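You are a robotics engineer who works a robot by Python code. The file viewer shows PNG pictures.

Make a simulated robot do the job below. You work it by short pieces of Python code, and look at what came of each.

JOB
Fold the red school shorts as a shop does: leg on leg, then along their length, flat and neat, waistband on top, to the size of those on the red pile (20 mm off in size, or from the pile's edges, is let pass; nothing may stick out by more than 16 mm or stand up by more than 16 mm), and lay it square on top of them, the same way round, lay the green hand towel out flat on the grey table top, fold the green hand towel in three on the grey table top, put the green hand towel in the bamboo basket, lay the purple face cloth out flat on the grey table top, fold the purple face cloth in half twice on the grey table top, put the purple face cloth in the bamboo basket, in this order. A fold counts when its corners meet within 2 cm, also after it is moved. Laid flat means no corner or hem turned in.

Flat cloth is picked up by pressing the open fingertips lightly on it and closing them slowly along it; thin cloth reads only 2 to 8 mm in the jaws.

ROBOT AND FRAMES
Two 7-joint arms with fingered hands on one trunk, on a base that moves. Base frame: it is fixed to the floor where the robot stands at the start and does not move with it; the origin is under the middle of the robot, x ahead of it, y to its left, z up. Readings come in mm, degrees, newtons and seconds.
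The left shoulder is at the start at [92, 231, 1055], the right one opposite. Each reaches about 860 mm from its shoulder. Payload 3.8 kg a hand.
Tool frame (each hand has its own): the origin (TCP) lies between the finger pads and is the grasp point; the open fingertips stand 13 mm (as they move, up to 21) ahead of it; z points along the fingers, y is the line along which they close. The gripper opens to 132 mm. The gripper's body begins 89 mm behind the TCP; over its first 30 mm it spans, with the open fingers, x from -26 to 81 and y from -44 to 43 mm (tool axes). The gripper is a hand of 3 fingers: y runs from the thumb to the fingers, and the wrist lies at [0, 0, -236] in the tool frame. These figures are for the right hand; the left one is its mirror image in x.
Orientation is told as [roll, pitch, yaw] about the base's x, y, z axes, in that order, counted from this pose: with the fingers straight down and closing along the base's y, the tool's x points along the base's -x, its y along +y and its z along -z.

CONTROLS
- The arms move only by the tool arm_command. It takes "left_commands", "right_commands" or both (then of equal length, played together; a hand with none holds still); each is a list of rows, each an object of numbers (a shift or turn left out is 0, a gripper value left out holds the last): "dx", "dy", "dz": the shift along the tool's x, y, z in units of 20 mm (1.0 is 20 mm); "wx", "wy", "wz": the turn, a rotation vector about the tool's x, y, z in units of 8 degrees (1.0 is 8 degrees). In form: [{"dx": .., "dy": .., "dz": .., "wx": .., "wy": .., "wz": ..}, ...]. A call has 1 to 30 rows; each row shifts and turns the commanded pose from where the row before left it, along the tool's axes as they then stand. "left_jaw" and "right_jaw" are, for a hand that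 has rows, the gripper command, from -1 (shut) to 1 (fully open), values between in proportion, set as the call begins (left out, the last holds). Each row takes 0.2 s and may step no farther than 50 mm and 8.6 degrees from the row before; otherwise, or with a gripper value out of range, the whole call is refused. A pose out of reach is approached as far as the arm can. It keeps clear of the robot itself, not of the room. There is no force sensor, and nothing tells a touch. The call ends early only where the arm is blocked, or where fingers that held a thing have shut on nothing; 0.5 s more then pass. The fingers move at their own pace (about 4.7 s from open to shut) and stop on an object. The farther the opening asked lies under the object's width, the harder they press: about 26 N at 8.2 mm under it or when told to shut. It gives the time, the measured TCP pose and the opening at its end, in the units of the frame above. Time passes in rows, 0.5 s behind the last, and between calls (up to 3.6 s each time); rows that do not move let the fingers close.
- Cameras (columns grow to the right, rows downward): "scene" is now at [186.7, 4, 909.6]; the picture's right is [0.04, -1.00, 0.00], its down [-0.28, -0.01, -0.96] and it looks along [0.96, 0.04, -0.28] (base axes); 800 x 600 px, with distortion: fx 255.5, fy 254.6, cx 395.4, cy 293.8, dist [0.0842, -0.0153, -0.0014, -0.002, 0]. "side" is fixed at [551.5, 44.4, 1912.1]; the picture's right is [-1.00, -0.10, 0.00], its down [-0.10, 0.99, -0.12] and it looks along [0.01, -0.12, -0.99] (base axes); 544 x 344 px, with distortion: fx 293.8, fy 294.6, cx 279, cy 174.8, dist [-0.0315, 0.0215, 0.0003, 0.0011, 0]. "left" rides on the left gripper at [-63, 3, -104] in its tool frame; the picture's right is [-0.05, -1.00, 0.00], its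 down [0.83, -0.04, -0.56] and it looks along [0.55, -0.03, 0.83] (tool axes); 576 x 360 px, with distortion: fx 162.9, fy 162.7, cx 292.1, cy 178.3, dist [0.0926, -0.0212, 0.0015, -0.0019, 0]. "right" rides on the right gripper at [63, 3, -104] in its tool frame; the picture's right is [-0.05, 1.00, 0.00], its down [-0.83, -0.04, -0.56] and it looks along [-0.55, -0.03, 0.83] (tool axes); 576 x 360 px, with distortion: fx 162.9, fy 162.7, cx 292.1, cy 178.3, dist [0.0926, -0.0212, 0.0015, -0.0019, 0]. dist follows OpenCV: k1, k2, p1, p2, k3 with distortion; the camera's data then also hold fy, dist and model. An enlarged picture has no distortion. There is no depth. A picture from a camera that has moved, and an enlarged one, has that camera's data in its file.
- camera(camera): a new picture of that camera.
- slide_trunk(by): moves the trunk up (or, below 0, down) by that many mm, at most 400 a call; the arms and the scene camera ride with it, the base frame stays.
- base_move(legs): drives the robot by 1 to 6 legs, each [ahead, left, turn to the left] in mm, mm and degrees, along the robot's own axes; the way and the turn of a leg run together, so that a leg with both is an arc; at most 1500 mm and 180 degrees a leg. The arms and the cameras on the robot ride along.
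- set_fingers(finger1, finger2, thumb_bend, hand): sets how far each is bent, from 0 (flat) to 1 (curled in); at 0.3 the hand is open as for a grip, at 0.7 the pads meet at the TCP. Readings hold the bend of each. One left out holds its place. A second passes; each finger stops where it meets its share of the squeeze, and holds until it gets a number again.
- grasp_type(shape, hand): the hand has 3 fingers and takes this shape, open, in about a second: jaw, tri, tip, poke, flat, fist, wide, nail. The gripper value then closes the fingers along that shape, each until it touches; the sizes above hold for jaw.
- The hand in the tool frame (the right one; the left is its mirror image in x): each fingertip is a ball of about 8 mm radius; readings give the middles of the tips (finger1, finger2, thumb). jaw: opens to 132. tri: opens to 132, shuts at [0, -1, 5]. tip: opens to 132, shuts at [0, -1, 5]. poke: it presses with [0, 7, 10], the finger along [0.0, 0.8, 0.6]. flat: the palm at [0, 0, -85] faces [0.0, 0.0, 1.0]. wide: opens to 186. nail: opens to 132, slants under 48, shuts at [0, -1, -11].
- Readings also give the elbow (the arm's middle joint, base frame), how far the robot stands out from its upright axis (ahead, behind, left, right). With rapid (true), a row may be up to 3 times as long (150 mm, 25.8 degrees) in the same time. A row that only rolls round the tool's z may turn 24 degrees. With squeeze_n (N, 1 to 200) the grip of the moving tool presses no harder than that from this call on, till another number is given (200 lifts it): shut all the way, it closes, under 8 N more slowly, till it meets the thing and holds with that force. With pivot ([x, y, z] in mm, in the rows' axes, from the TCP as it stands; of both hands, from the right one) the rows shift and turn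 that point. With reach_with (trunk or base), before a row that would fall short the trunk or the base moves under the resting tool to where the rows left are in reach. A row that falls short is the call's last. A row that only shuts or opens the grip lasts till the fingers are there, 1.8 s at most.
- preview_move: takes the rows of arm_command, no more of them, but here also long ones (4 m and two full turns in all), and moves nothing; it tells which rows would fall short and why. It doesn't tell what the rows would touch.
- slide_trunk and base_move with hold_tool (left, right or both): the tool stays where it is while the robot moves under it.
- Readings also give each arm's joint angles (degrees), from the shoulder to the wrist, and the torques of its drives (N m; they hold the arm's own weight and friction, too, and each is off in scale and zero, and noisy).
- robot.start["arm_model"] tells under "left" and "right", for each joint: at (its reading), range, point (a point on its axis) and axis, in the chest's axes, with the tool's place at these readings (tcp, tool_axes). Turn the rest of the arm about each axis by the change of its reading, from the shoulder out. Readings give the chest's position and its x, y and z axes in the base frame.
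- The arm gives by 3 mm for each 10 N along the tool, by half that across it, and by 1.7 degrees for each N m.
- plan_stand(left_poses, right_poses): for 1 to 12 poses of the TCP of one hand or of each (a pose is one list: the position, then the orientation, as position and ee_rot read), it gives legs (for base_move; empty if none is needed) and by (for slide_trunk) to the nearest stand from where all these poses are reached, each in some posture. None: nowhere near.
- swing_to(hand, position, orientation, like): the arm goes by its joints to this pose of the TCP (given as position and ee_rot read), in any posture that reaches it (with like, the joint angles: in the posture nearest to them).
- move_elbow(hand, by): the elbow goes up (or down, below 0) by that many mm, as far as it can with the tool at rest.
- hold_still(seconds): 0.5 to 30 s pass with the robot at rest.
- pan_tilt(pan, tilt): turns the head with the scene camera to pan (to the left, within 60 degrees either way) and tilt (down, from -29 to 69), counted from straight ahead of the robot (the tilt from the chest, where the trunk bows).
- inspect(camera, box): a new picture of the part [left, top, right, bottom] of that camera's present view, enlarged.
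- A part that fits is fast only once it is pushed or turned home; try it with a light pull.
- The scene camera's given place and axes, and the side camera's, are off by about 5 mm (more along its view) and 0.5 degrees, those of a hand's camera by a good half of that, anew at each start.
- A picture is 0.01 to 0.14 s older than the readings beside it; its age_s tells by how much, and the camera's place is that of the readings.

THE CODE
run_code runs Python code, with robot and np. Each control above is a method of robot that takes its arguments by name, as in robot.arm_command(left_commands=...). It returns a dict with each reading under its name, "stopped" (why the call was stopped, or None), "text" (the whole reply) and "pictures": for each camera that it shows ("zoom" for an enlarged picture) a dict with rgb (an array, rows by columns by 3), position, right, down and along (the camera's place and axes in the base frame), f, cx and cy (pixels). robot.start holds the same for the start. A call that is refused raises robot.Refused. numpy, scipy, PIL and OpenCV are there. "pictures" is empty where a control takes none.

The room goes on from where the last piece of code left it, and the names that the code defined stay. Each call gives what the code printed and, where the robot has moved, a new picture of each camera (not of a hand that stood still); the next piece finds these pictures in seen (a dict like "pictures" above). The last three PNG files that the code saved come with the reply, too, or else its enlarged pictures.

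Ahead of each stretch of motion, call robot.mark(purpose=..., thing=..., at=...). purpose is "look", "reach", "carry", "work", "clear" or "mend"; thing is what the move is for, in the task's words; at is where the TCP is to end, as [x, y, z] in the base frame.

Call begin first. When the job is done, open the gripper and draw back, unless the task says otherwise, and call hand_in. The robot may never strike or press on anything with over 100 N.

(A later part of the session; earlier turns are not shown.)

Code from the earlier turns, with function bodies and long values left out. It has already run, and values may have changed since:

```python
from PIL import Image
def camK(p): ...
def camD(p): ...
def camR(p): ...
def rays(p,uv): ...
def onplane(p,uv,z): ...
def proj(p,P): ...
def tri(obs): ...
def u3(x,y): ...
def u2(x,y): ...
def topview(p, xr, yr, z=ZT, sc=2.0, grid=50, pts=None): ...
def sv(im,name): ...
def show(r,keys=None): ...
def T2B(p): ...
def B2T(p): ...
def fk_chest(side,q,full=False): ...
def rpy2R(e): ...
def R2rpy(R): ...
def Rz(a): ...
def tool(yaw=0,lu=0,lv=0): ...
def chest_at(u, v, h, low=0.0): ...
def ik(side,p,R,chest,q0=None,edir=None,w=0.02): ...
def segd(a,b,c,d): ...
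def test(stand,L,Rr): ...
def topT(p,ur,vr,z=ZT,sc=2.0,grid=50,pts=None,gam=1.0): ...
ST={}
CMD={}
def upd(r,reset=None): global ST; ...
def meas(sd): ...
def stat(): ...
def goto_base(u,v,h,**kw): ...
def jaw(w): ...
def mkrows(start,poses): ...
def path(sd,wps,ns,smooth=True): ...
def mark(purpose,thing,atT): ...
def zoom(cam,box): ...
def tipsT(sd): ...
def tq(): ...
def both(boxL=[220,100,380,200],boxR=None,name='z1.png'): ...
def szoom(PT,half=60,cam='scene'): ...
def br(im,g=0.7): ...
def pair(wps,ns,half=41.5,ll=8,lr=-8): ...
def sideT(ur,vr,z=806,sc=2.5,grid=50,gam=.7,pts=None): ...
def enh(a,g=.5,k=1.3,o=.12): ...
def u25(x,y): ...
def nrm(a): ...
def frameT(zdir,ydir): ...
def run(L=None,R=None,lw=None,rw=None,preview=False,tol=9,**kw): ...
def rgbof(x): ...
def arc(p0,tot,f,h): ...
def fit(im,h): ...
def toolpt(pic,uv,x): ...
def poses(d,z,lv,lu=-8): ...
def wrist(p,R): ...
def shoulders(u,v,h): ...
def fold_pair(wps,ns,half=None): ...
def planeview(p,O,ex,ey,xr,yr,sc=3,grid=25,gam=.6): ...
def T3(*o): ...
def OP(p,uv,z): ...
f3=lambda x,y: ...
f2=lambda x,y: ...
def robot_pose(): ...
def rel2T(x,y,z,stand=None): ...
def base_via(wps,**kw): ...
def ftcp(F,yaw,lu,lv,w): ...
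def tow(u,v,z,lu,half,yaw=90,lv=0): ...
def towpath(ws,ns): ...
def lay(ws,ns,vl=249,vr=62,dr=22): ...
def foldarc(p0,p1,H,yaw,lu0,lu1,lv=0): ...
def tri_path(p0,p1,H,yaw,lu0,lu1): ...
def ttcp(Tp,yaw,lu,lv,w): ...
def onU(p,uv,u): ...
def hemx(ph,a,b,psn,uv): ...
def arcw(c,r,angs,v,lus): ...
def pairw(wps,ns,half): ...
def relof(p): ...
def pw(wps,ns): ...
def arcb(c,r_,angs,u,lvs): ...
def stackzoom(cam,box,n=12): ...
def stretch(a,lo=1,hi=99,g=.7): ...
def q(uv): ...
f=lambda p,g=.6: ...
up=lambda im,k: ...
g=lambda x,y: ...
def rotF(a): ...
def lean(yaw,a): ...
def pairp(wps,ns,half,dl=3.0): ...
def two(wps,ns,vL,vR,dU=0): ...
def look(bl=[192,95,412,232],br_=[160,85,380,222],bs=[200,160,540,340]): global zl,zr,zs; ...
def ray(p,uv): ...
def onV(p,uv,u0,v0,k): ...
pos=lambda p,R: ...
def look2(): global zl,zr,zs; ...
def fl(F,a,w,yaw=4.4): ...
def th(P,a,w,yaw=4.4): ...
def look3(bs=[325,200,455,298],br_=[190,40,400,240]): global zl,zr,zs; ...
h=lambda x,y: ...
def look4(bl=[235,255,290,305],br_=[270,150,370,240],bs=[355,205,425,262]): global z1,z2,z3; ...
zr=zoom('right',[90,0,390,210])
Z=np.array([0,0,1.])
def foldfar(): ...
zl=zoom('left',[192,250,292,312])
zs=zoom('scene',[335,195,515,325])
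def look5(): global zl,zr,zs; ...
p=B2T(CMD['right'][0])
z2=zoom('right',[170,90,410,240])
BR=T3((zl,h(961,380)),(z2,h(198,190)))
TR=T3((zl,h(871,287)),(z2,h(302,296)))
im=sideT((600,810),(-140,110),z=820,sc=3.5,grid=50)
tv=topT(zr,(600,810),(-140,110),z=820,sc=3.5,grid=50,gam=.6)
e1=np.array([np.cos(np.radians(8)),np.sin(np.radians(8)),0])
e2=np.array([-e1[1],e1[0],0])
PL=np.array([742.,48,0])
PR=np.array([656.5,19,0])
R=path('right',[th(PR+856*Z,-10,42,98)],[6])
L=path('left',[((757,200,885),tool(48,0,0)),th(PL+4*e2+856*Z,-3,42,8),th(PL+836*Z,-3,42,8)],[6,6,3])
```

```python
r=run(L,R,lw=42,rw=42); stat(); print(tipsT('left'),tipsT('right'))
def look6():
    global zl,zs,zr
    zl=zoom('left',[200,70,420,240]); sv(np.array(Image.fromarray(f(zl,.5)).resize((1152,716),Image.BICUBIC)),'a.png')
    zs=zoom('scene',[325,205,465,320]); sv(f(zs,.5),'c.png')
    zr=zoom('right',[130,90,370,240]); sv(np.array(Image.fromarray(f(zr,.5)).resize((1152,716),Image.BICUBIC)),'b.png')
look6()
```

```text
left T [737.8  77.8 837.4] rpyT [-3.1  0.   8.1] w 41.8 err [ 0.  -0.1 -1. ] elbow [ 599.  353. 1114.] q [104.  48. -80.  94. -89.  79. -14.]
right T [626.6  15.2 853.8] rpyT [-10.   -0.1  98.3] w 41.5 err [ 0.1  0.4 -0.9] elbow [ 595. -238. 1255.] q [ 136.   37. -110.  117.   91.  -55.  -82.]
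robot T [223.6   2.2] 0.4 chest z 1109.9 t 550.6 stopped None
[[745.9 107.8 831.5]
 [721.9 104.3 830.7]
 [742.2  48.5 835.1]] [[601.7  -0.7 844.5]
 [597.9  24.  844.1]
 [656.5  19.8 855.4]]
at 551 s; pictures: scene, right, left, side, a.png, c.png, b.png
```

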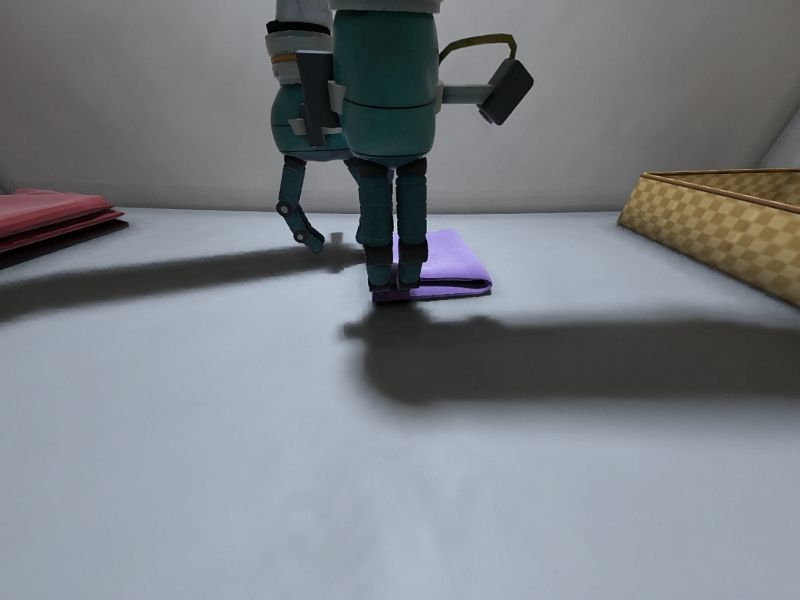

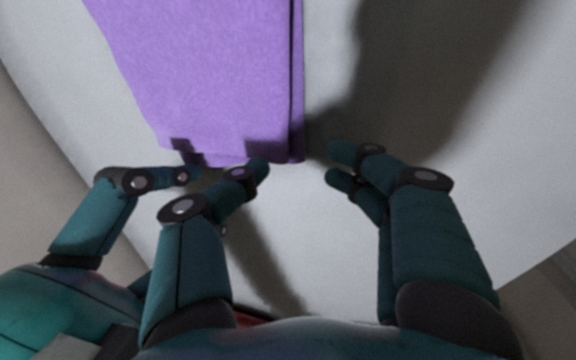

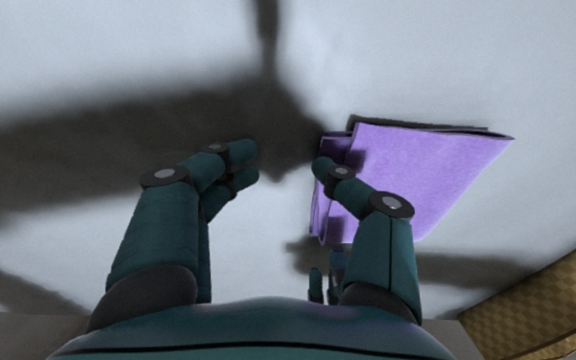

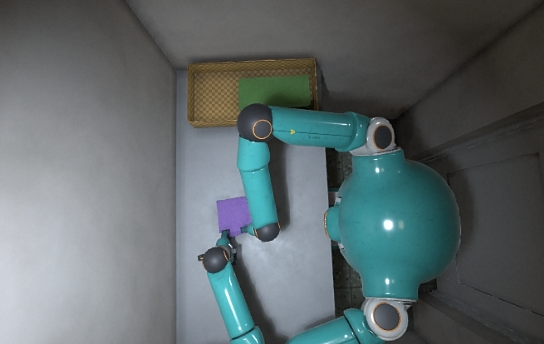

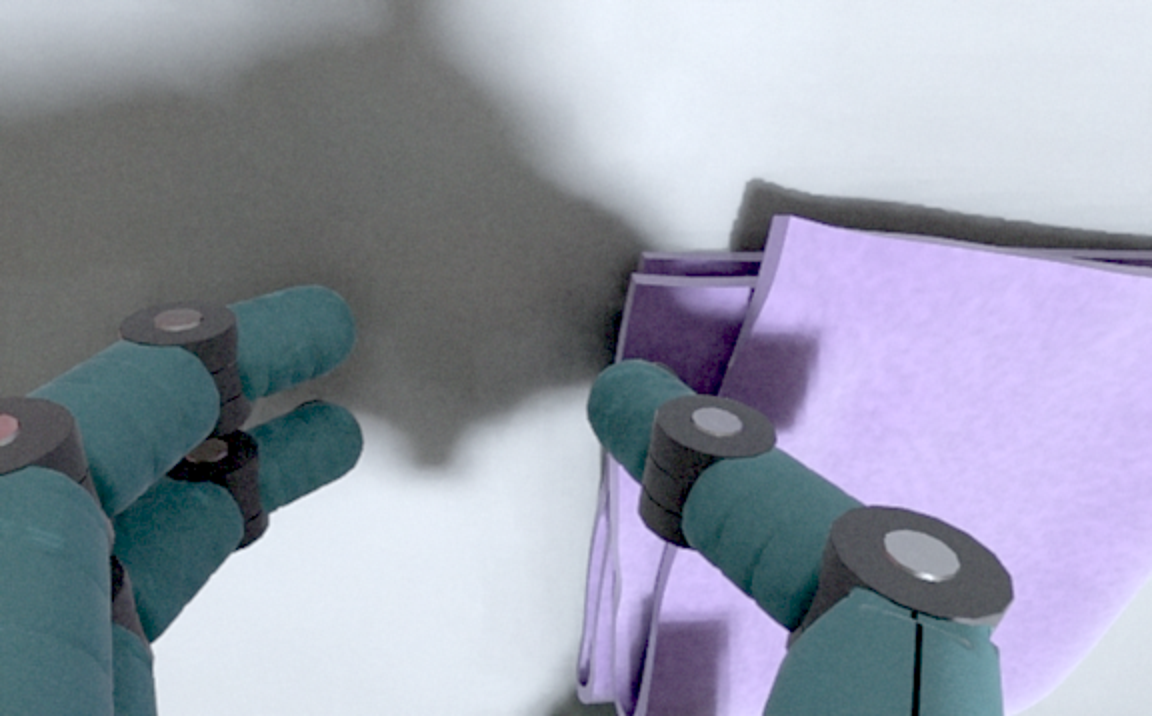

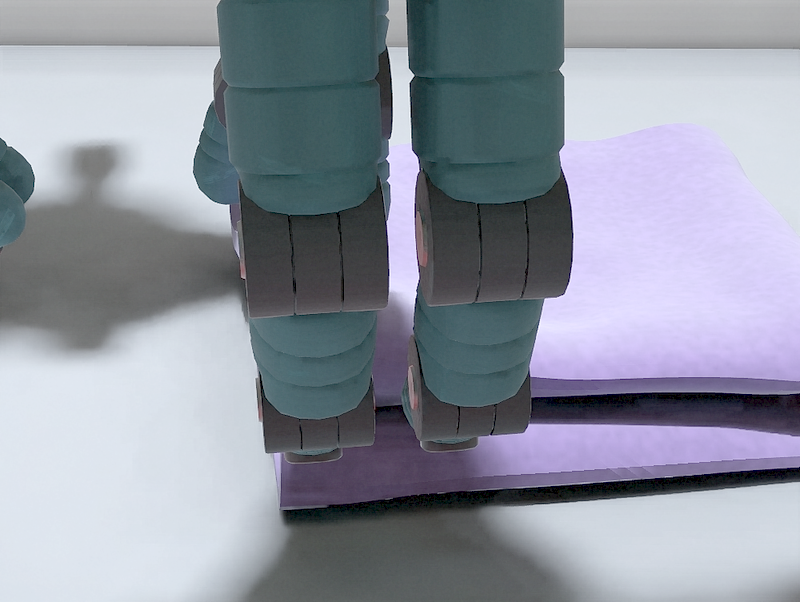

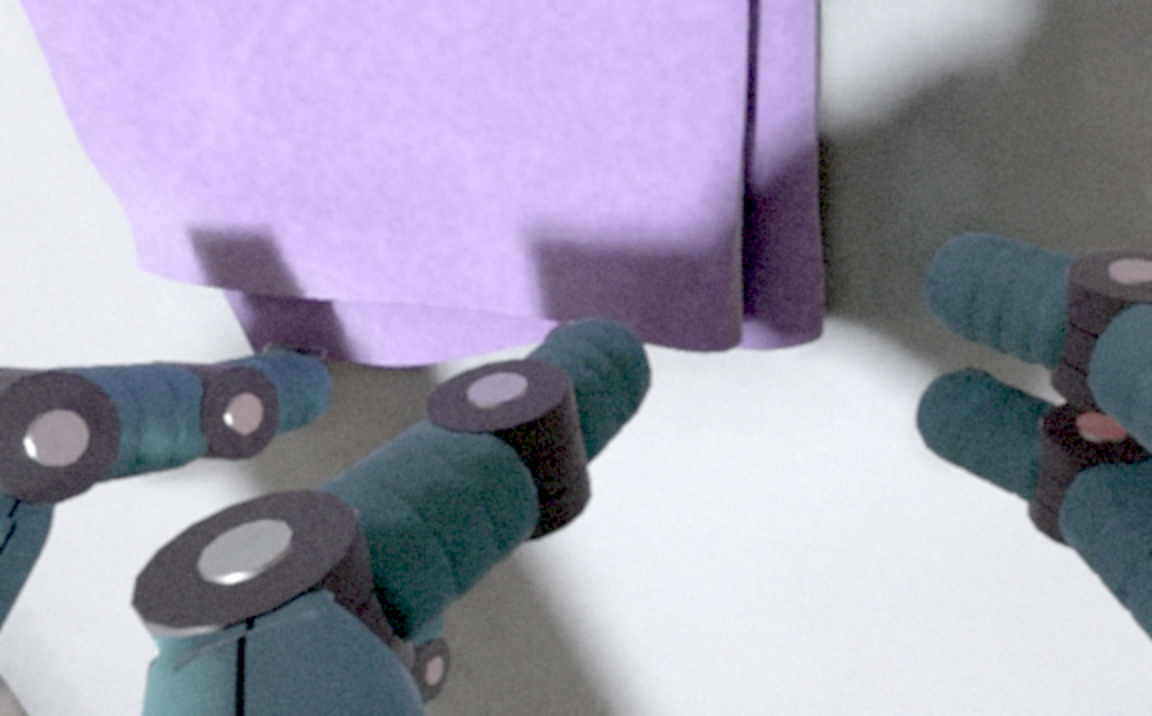

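```python
print('TR',OP(zl,h(636,286),819),'BL',OP(zl,h(642,259),809),'BR',OP(zl,h(790,218),826),'outer hem',OP(zl,h(738,370),823),'inner hem',OP(zl,h(622,360),818))
print('nose flap',OP(zr,h(742,330),832),'nose bottom',OP(zr,h(822,330),812))
print(proj(zl,T2B(tipsT('left')))*2)
zf=zoom('left',[335,105,525,160]); sv(np.array(Image.fromarray(f(zf,.5)).resize((1152,716),Image.BICUBIC)),'a.png')
im=sideT((600,810),(-140,110),z=820,sc=3.5,grid=50); sv(im,'b.png')
```

```text
TR [[759.6  56.8 819. ]] BL [[761.9  54.1 809. ]] BR [[777.6  37.1 826. ]] outer hem [[748.2  33.6 823. ]] inner hem [[744.3  54.7 818. ]]
nose flap [[633.2  19.1 832. ]] nose bottom [[619.8  27.2 812. ]]
[[338.  339.5]
 [349.6 456.8]
 [670.  418.5]]
at 551 s; pictures: a.png, b.png
```

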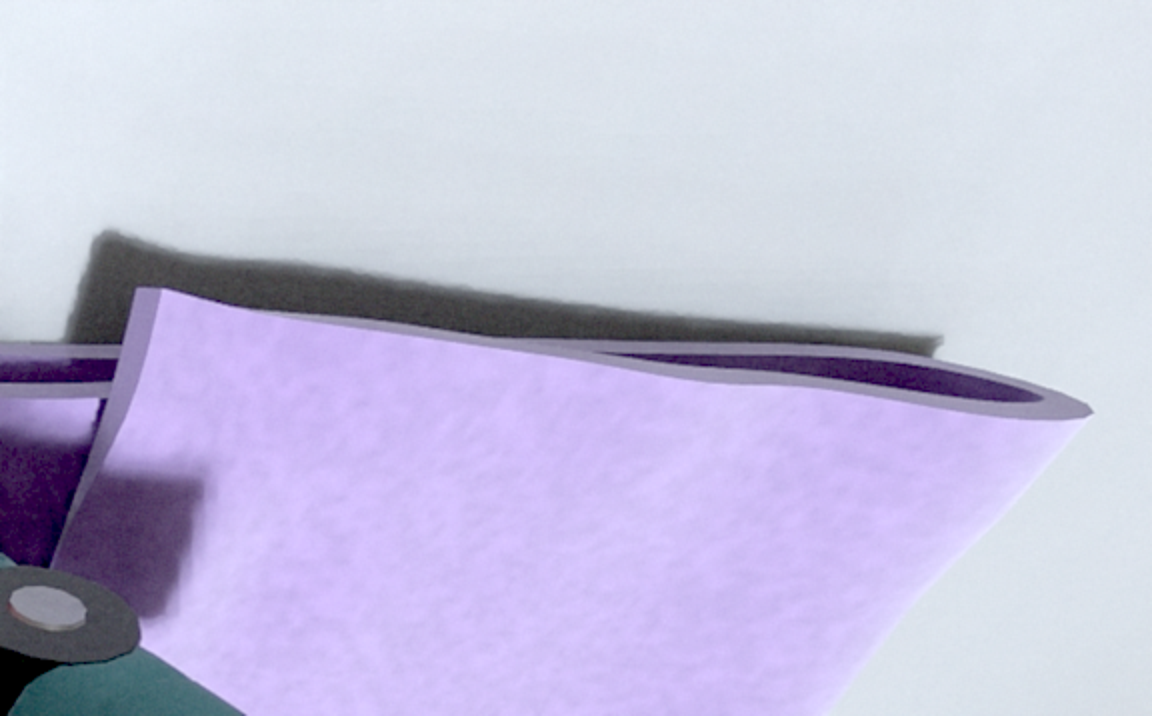

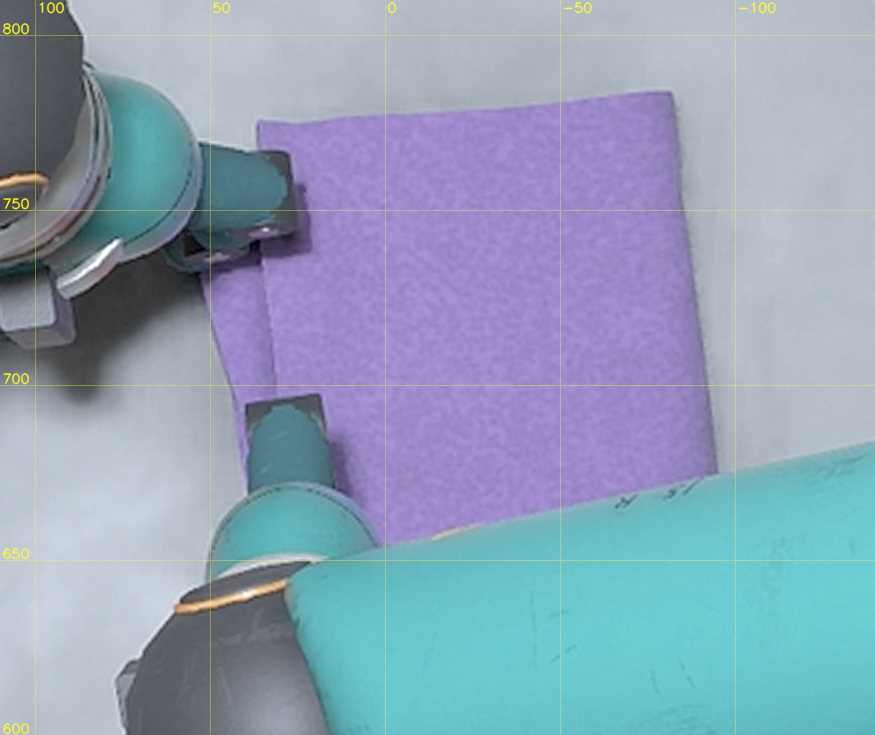

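```python
PL=np.array([742.,43,0]); PR=np.array([651,18.5,0])
L=path('left',[th(PL+831*Z,-3,42,8),th(PL+821.5*Z,-2,42,8)],[2,2])
R=path('right',[th(PR+850*Z,-10,42,98),th(PR+825.5*Z,-10,42,98)],[1,4])
r=run(L,R); stat(); print(tipsT('left'),tipsT('right'))
zr0=zoom('right',[130,90,370,240]); zl0=zoom('left',[200,70,420,240])
R=path('right',[th(PR-15*e1+825*Z,-10,42,98)],[5])
r=run(None,R); stat(); print(tipsT('right'))
look6()
sv(np.vstack([np.hstack([f(zl0,.5),f(zl,.5)]),np.hstack([f(zr0,.5),f(zr,.5)])]),'a.png')
im=sideT((600,810),(-140,110),z=820,sc=3.5,grid=50); sv(im,'c.png')
```

```text
left T [737.7  72.7 825.4] rpyT [-2.  -0.1  8.1] w 40.8 err [-0.1 -0.1  0.9] elbow [ 602.  344. 1109.] q [104.  46. -81.  92. -91.  79. -13.]
right T [620.8  14.5 824.1] rpyT [-10.   -0.1  98.3] w 41.5 err [-0.3  0.3 -0.1] elbow [ 602. -230. 1236.] q [ 133.   34. -112.  117.   86.  -53.  -78.]
robot T [223.6   2.2] 0.4 chest z 1109.9 t 552.1 stopped None
[[745.8 102.9 820.1]
 [721.8  99.4 819.3]
 [741.7  43.2 823.1]] [[595.8  -1.4 814.8]
 [592.1  23.3 814.4]
 [650.6  19.1 825.7]]
left T [737.5  72.9 825.2] rpyT [-2.  -0.1  8.1] w 41.9 err [-0.3  0.   0.7] elbow [ 602.  345. 1108.] q [104.  46. -81.  92. -91.  79. -13.]
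right T [605.8  12.  823.6] rpyT [-10.    0.   98.3] w 41.8 err [-0.4 -0.2 -0.1] elbow [ 601. -229. 1238.] q [ 133.   34. -112.  120.   84.  -54.  -75.]
robot T [223.6   2.2] 0.4 chest z 1109.9 t 553.4 stopped None
[[580.8  -4.  814.4]
 [577.1  20.8 813.8]
 [636.8  16.3 825. ]]
at 553 s; pictures: scene, right, left, side, b.png, a.png, c.png
```

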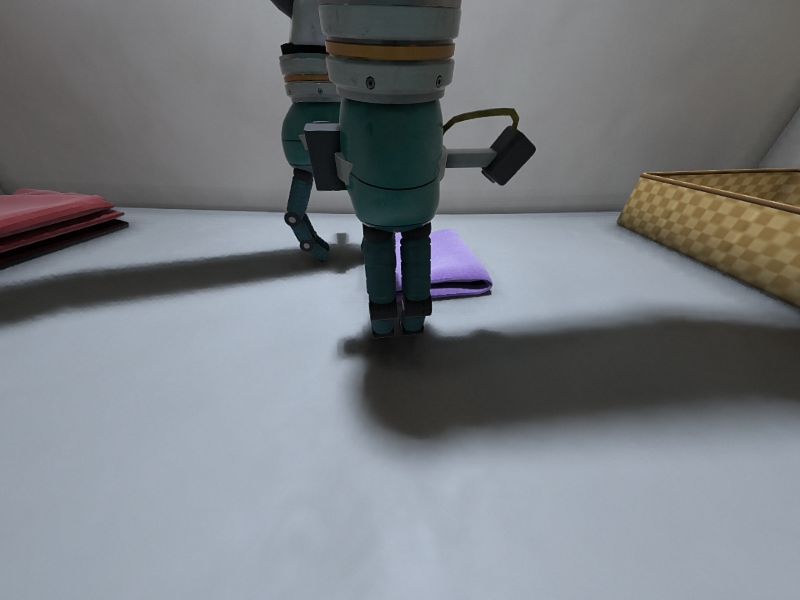

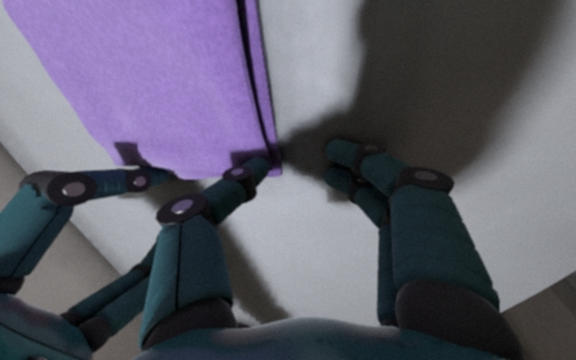

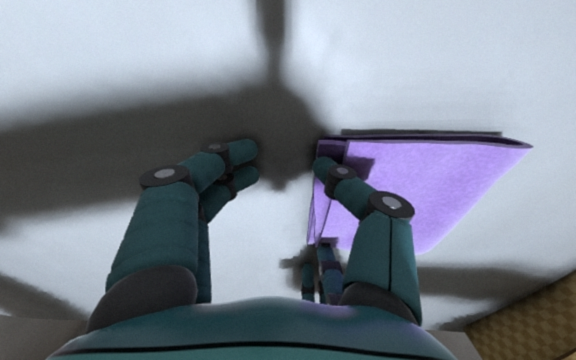

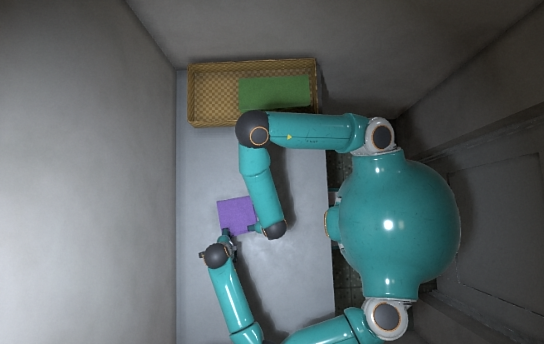

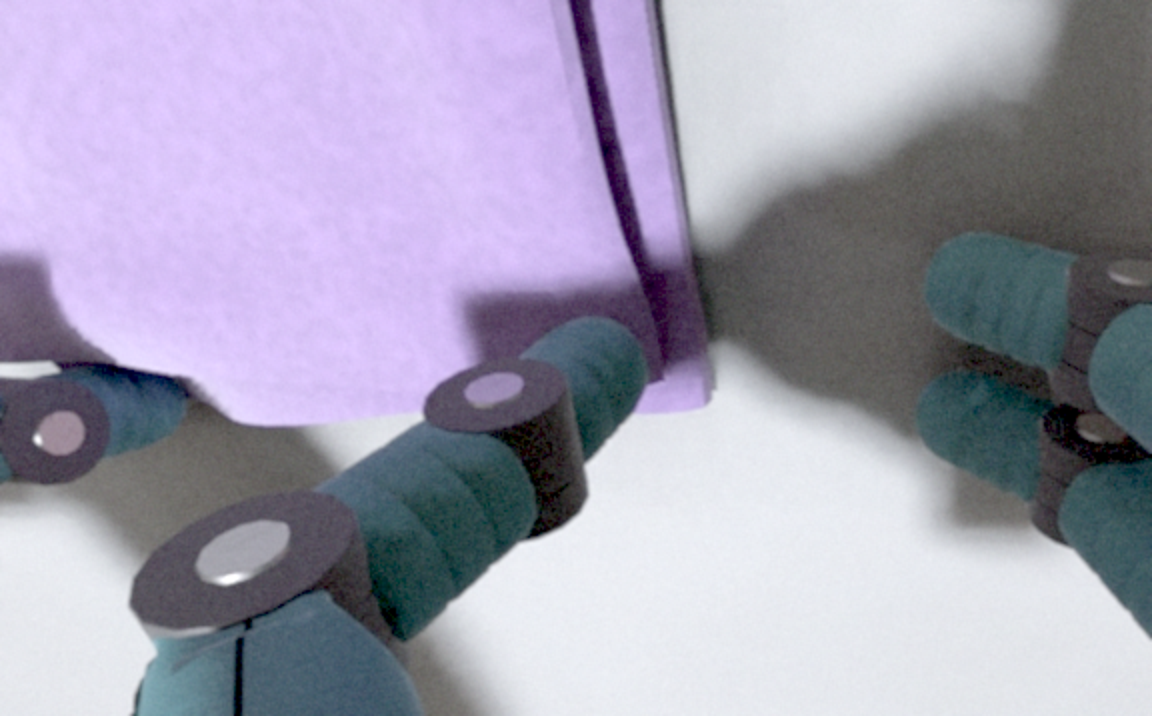

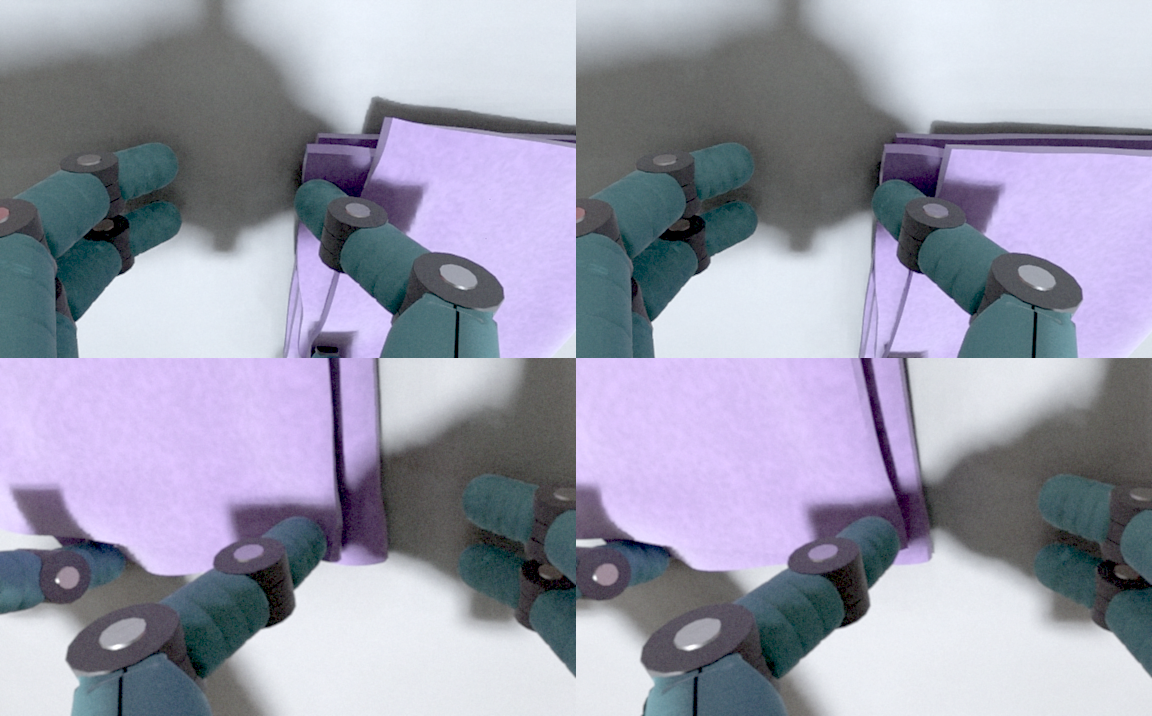

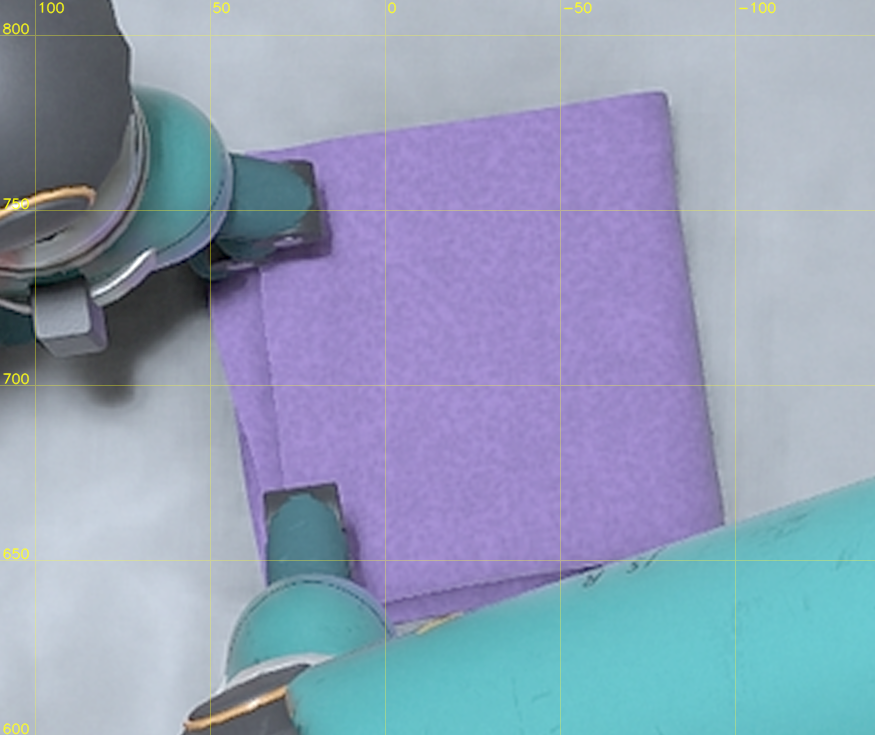

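```python
zf=zoom('left',[305,120,375,170]); sv(np.array(Image.fromarray(f(zf,.5)).resize((1152,716),Image.BICUBIC)),'a.png')
print('TR',OP(zl,(310,155),818),'BL',OP(zl,(321,138),809),'BR',OP(zl,(372,150),824))
zg=zoom('left',[430,110,550,185]); sv(np.array(Image.fromarray(f(zg,.5)).resize((1152,716),Image.BICUBIC)),'b.png')
```

```text
TR [[758.7  56.9 818. ]] BL [[762.3  52.3 809. ]] BR [[766.1  39.5 824. ]]
at 553 s; pictures: a.png, b.png
```

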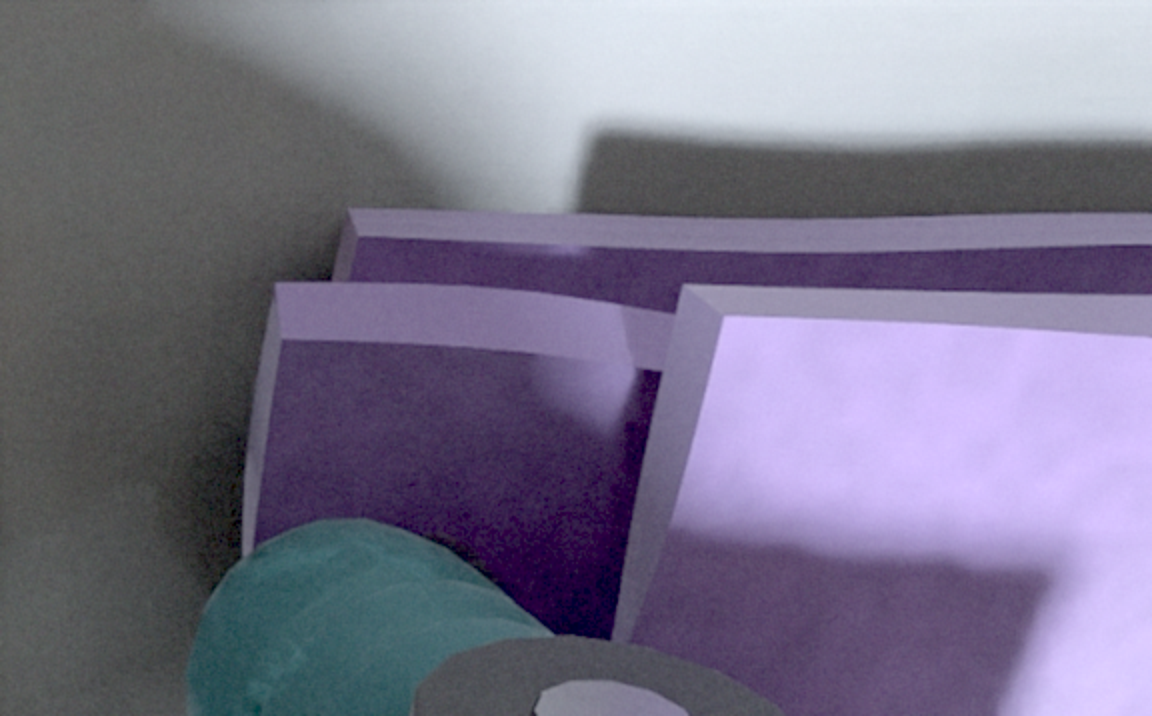

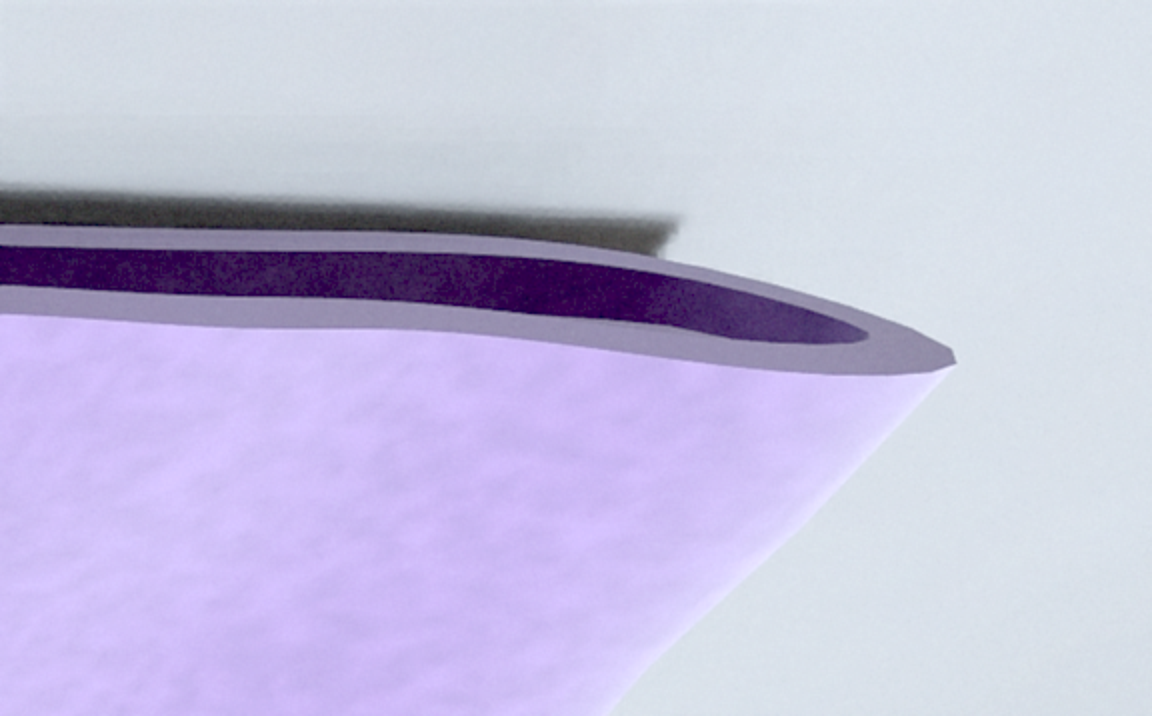

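```python
R=path('right',[th(PR-21*e1+825*Z,-10,42,98),th(PR-21*e1+819.5*Z,-4,42,98)],[2,3]); R+=[R[-1]]
L=[CMD['left']]*5+path('left',[th(PL+2*e2+850*Z,-2,42,8)],[3])
r=run(L,R); stat(); print(tipsT('right'))
zl=zoom('left',[280,100,420,200]); sv(np.array(Image.fromarray(f(zl,.5)).resize((1152,716),Image.BICUBIC)),'a.png')
zr=zoom('right',[130,90,370,240]); sv(np.array(Image.fromarray(f(zr,.5)).resize((1152,716),Image.BICUBIC)),'b.png')
im=sideT((600,810),(-140,110),z=820,sc=3.5,grid=50); sv(im,'c.png')
```

```text
left T [737.3  75.1 853.1] rpyT [-1.9 -0.2  8.1] w 41.6 err [-0.2  0.3  0.1] elbow [ 601.  347. 1127.] q [107.  47. -80.  93. -88.  81. -13.]
right T [600.3  11.6 820.8] rpyT [-4.  -0.2 98.1] w 41.9 err [-0.   0.2 -0.6] elbow [ 604. -234. 1230.] q [ 132.   35. -111.  116.   93.  -54.  -84.]
robot T [223.6   2.2] 0.4 chest z 1109.9 t 555.4 stopped None
[[574.4  -4.4 814.4]
 [570.7  20.3 814. ]
 [630.2  15.5 818.7]]
at 555 s; pictures: scene, right, left, side, a.png, b.png, c.png
```

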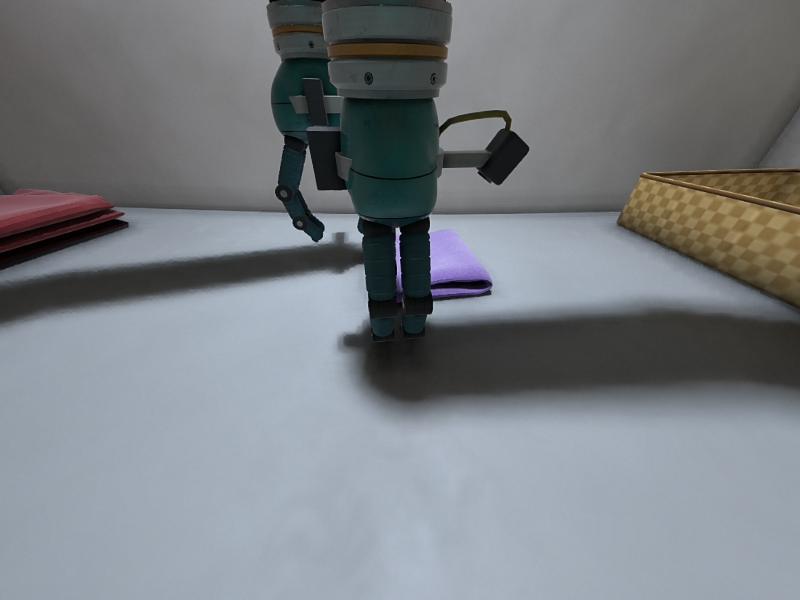

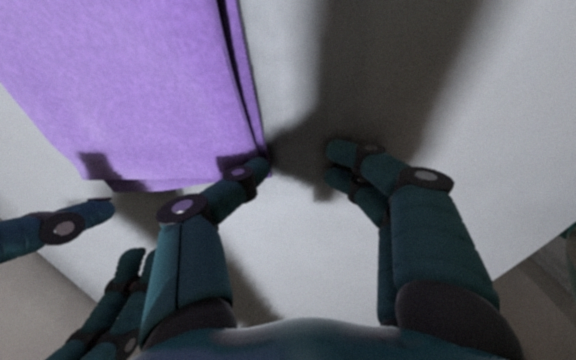

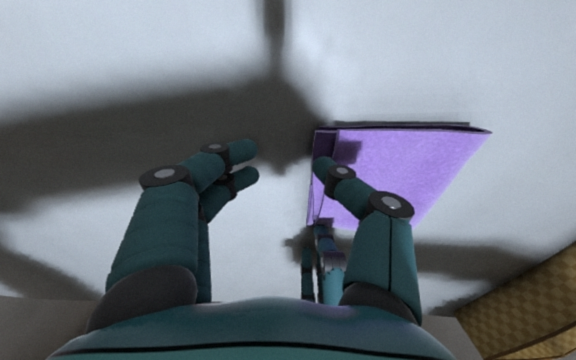

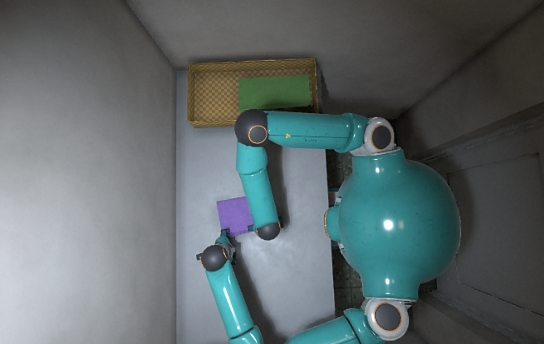

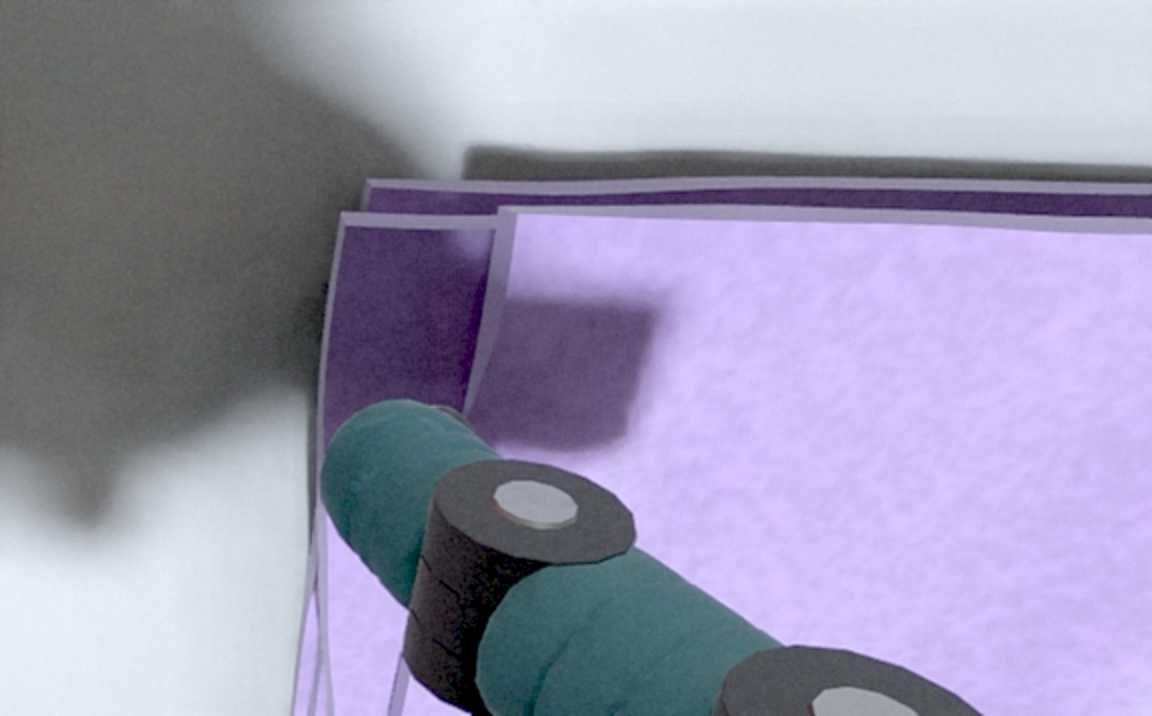

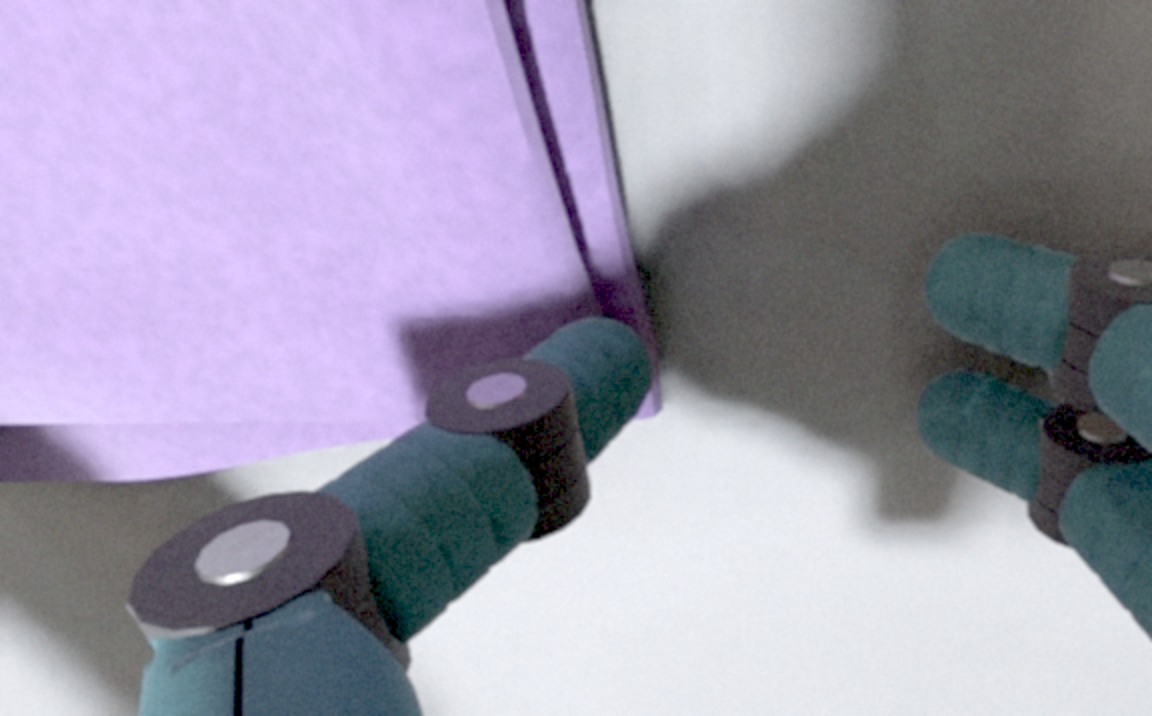

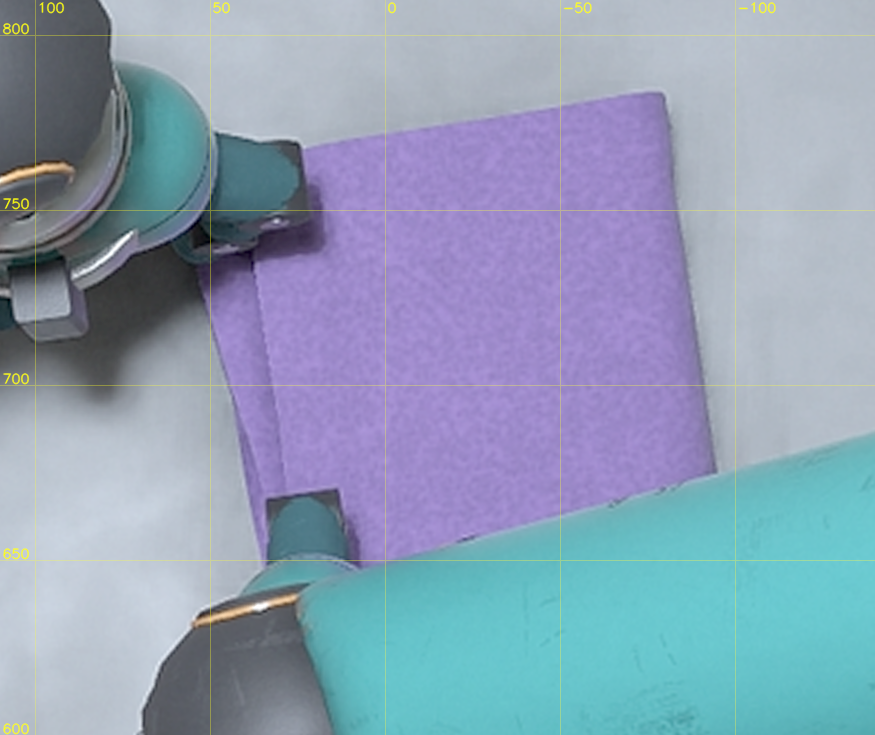

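```python
def corners(z,tr,bl,br,zs=(818,809,824)):
    P=[OP(z,h(*q),zz)[0] for q,zz in zip((tr,bl,br),zs)]
    print('TR',P[0],'BL',P[1],'BR',P[2]); 
    for n,a,b in(('BR-TR',2,0),('BR-BL',2,1),('TR-BL',0,1)):
        d=P[a]-P[b]; print(n,'e1 %.1f e2 %.1f  plan %.1f'%(d@e1,d@e2,np.hypot(*d[:2])))
corners(zl,(346,226),(373,191),(517,213))
P2=PR-12*e1-1*e2
R=path('right',[th(PR-20*e1+840*Z,-6,42,98),th(P2+838*Z,-6,42,98),th(P2-1*e1+819*Z,-4,42,98)],[3,1,3]); R+=[R[-1]]
r=run(None,R); stat(); print(tipsT('right'))
zl=zoom('left',[280,100,420,200]); sv(np.array(Image.fromarray(f(zl,.5)).resize((1152,716),Image.BICUBIC)),'a.png')
zr=zoom('right',[130,90,370,240]); sv(np.array(Image.fromarray(f(zr,.5)).resize((1152,716),Image.BICUBIC)),'b.png')
```

```text
TR [759.   57.3 818. ] BL [761.4  53.  809. ] BR [765.8  39.7 824. ]
BR-TR e1 4.3 e2 -18.4  plan 18.9
BR-BL e1 2.5 e2 -13.8  plan 14.0
TR-BL e1 -1.8 e2 4.6  plan 4.9
left T [737.6  74.9 853.3] rpyT [-1.9 -0.1  8.1] w 41.6 err [0.1 0.1 0.3] elbow [ 601.  347. 1127.] q [107.  47. -80.  93. -88.  81. -13.]
right T [608.6  11.7 821.5] rpyT [-4.2  0.  98.2] w 41.8 err [0.2 0.2 0.6] elbow [ 603. -233. 1231.] q [ 132.   35. -111.  115.   94.  -54.  -85.]
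robot T [223.6   2.2] 0.4 chest z 1109.7 t 557.5 stopped None
[[582.8  -4.3 815. ]
 [579.   20.4 814.5]
 [638.5  15.7 819.5]]
at 557 s; pictures: scene, right, side, a.png, b.png
```

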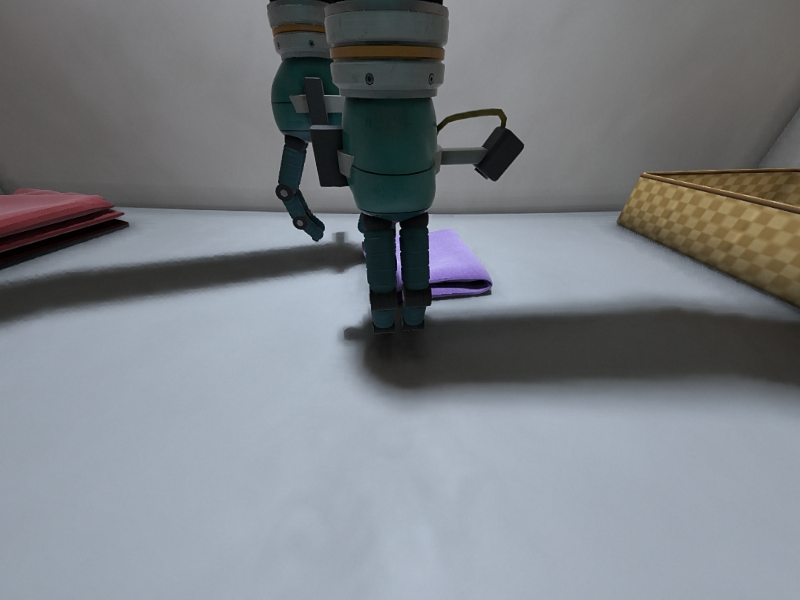

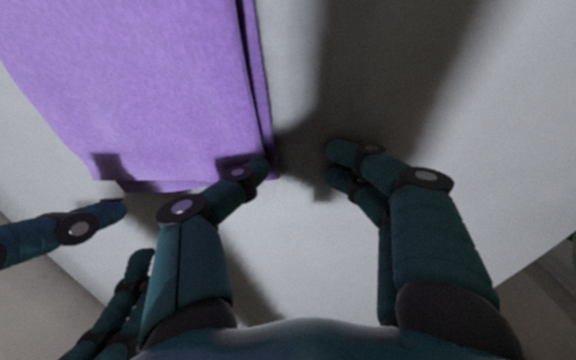

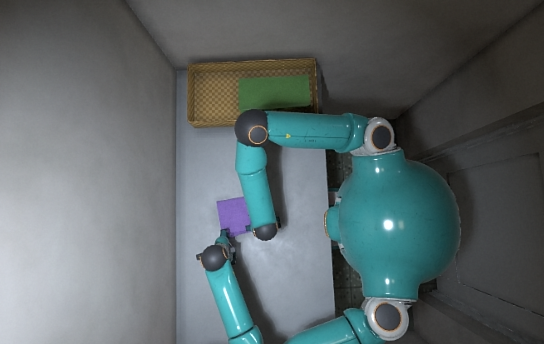

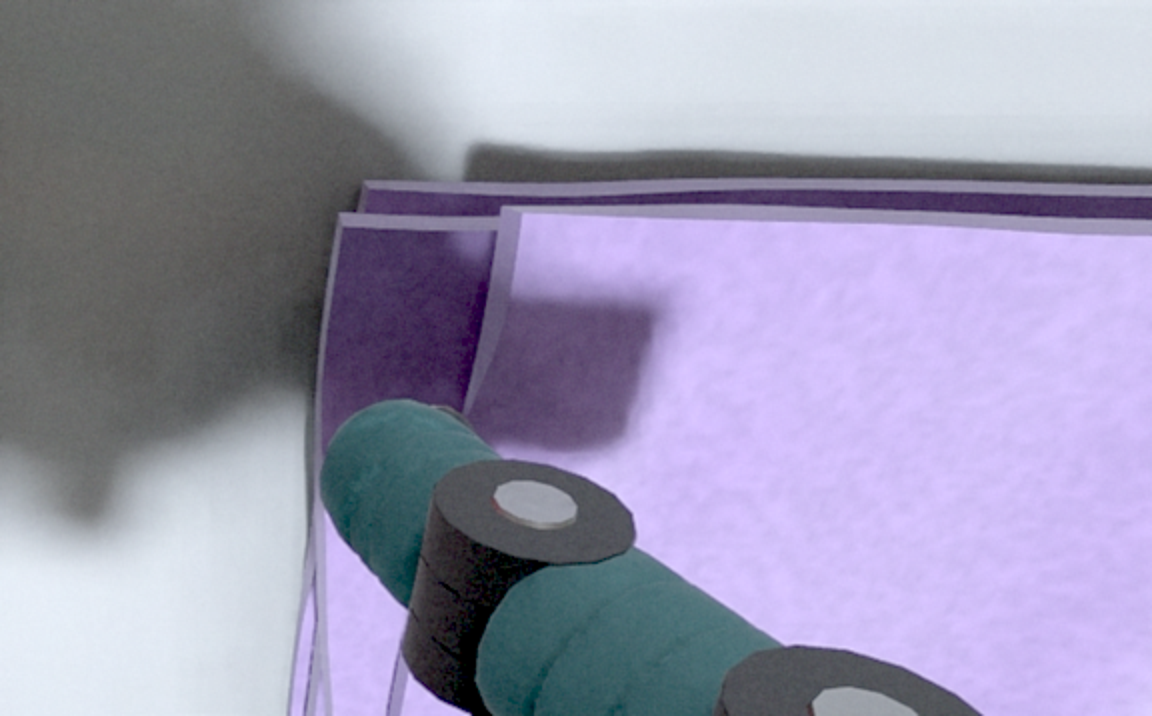

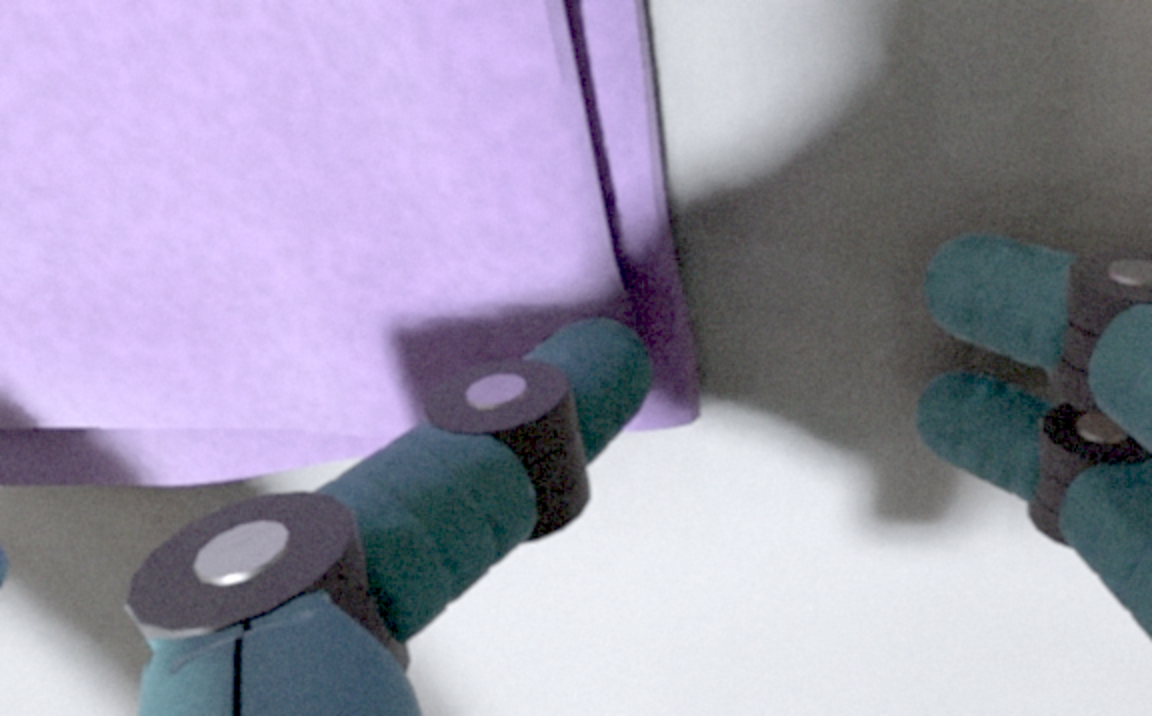

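```python
HL=np.array([732.1,30.5,0]); FR=np.array([757.,-66,0])
mark('mend','purple face cloth',fl(FR+845*Z,8,25,8)[0])
R=path('right',[th(P2+858*Z,-4,40,98),((690,-50,868),lean(55,2)),fl(FR+850*Z,8,25,8)],[3,6,6])
L=[CMD['left']]*6; 
Lp=path('left',[th(HL-28*e2+850*Z,2,28,8),th(HL-28*e2+835*Z,5,28,8)],[6,3]); L=L+Lp
r=run(L,R,lw=28,rw=25); stat(); print(tipsT('left'),tipsT('right'))
def look7(bl=[240,100,400,210]):
    global zl,zs,zr
    zl=zoom('left',bl); sv(np.array(Image.fromarray(f(zl,.5)).resize((1152,716),Image.BICUBIC)),'a.png')
    zs=zoom('scene',[345,210,425,275]); sv(f(zs,.5),'c.png')
    zr=zoom('right',[190,90,490,270]); sv(np.array(Image.fromarray(f(zr,.5)).resize((1152,716),Image.BICUBIC)),'b.png')
look7()
```

```text
left T [733.1  25.2 841.2] rpyT [4.9 0.  7.9] w 28.3 err [0.3 0.1 0.2] elbow [ 617.  275. 1123.] q [110.  34. -83.  84. -88.  86. -10.]
right T [760.1 -86.5 851.2] rpyT [8.1 0.  7.8] w 24.2 err [ 0.1  0.3 -0.9] elbow [ 592. -324. 1219.] q [ 127.   50. -114.   90.  119.  -55.  -46.]
robot T [223.6   2.2] 0.4 chest z 1110.9 t 560.9 stopped None
[[741.8  49.4 839.3]
 [717.9  45.9 838.1]
 [736.2   2.9 834.3]] [[ 744.8  -66.6  848.7]
 [ 769.7  -63.9  849.6]
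 [ 762.3 -106.4  844. ]]
at 561 s; pictures: scene, right, left, side, a.png, c.png, b.png
```

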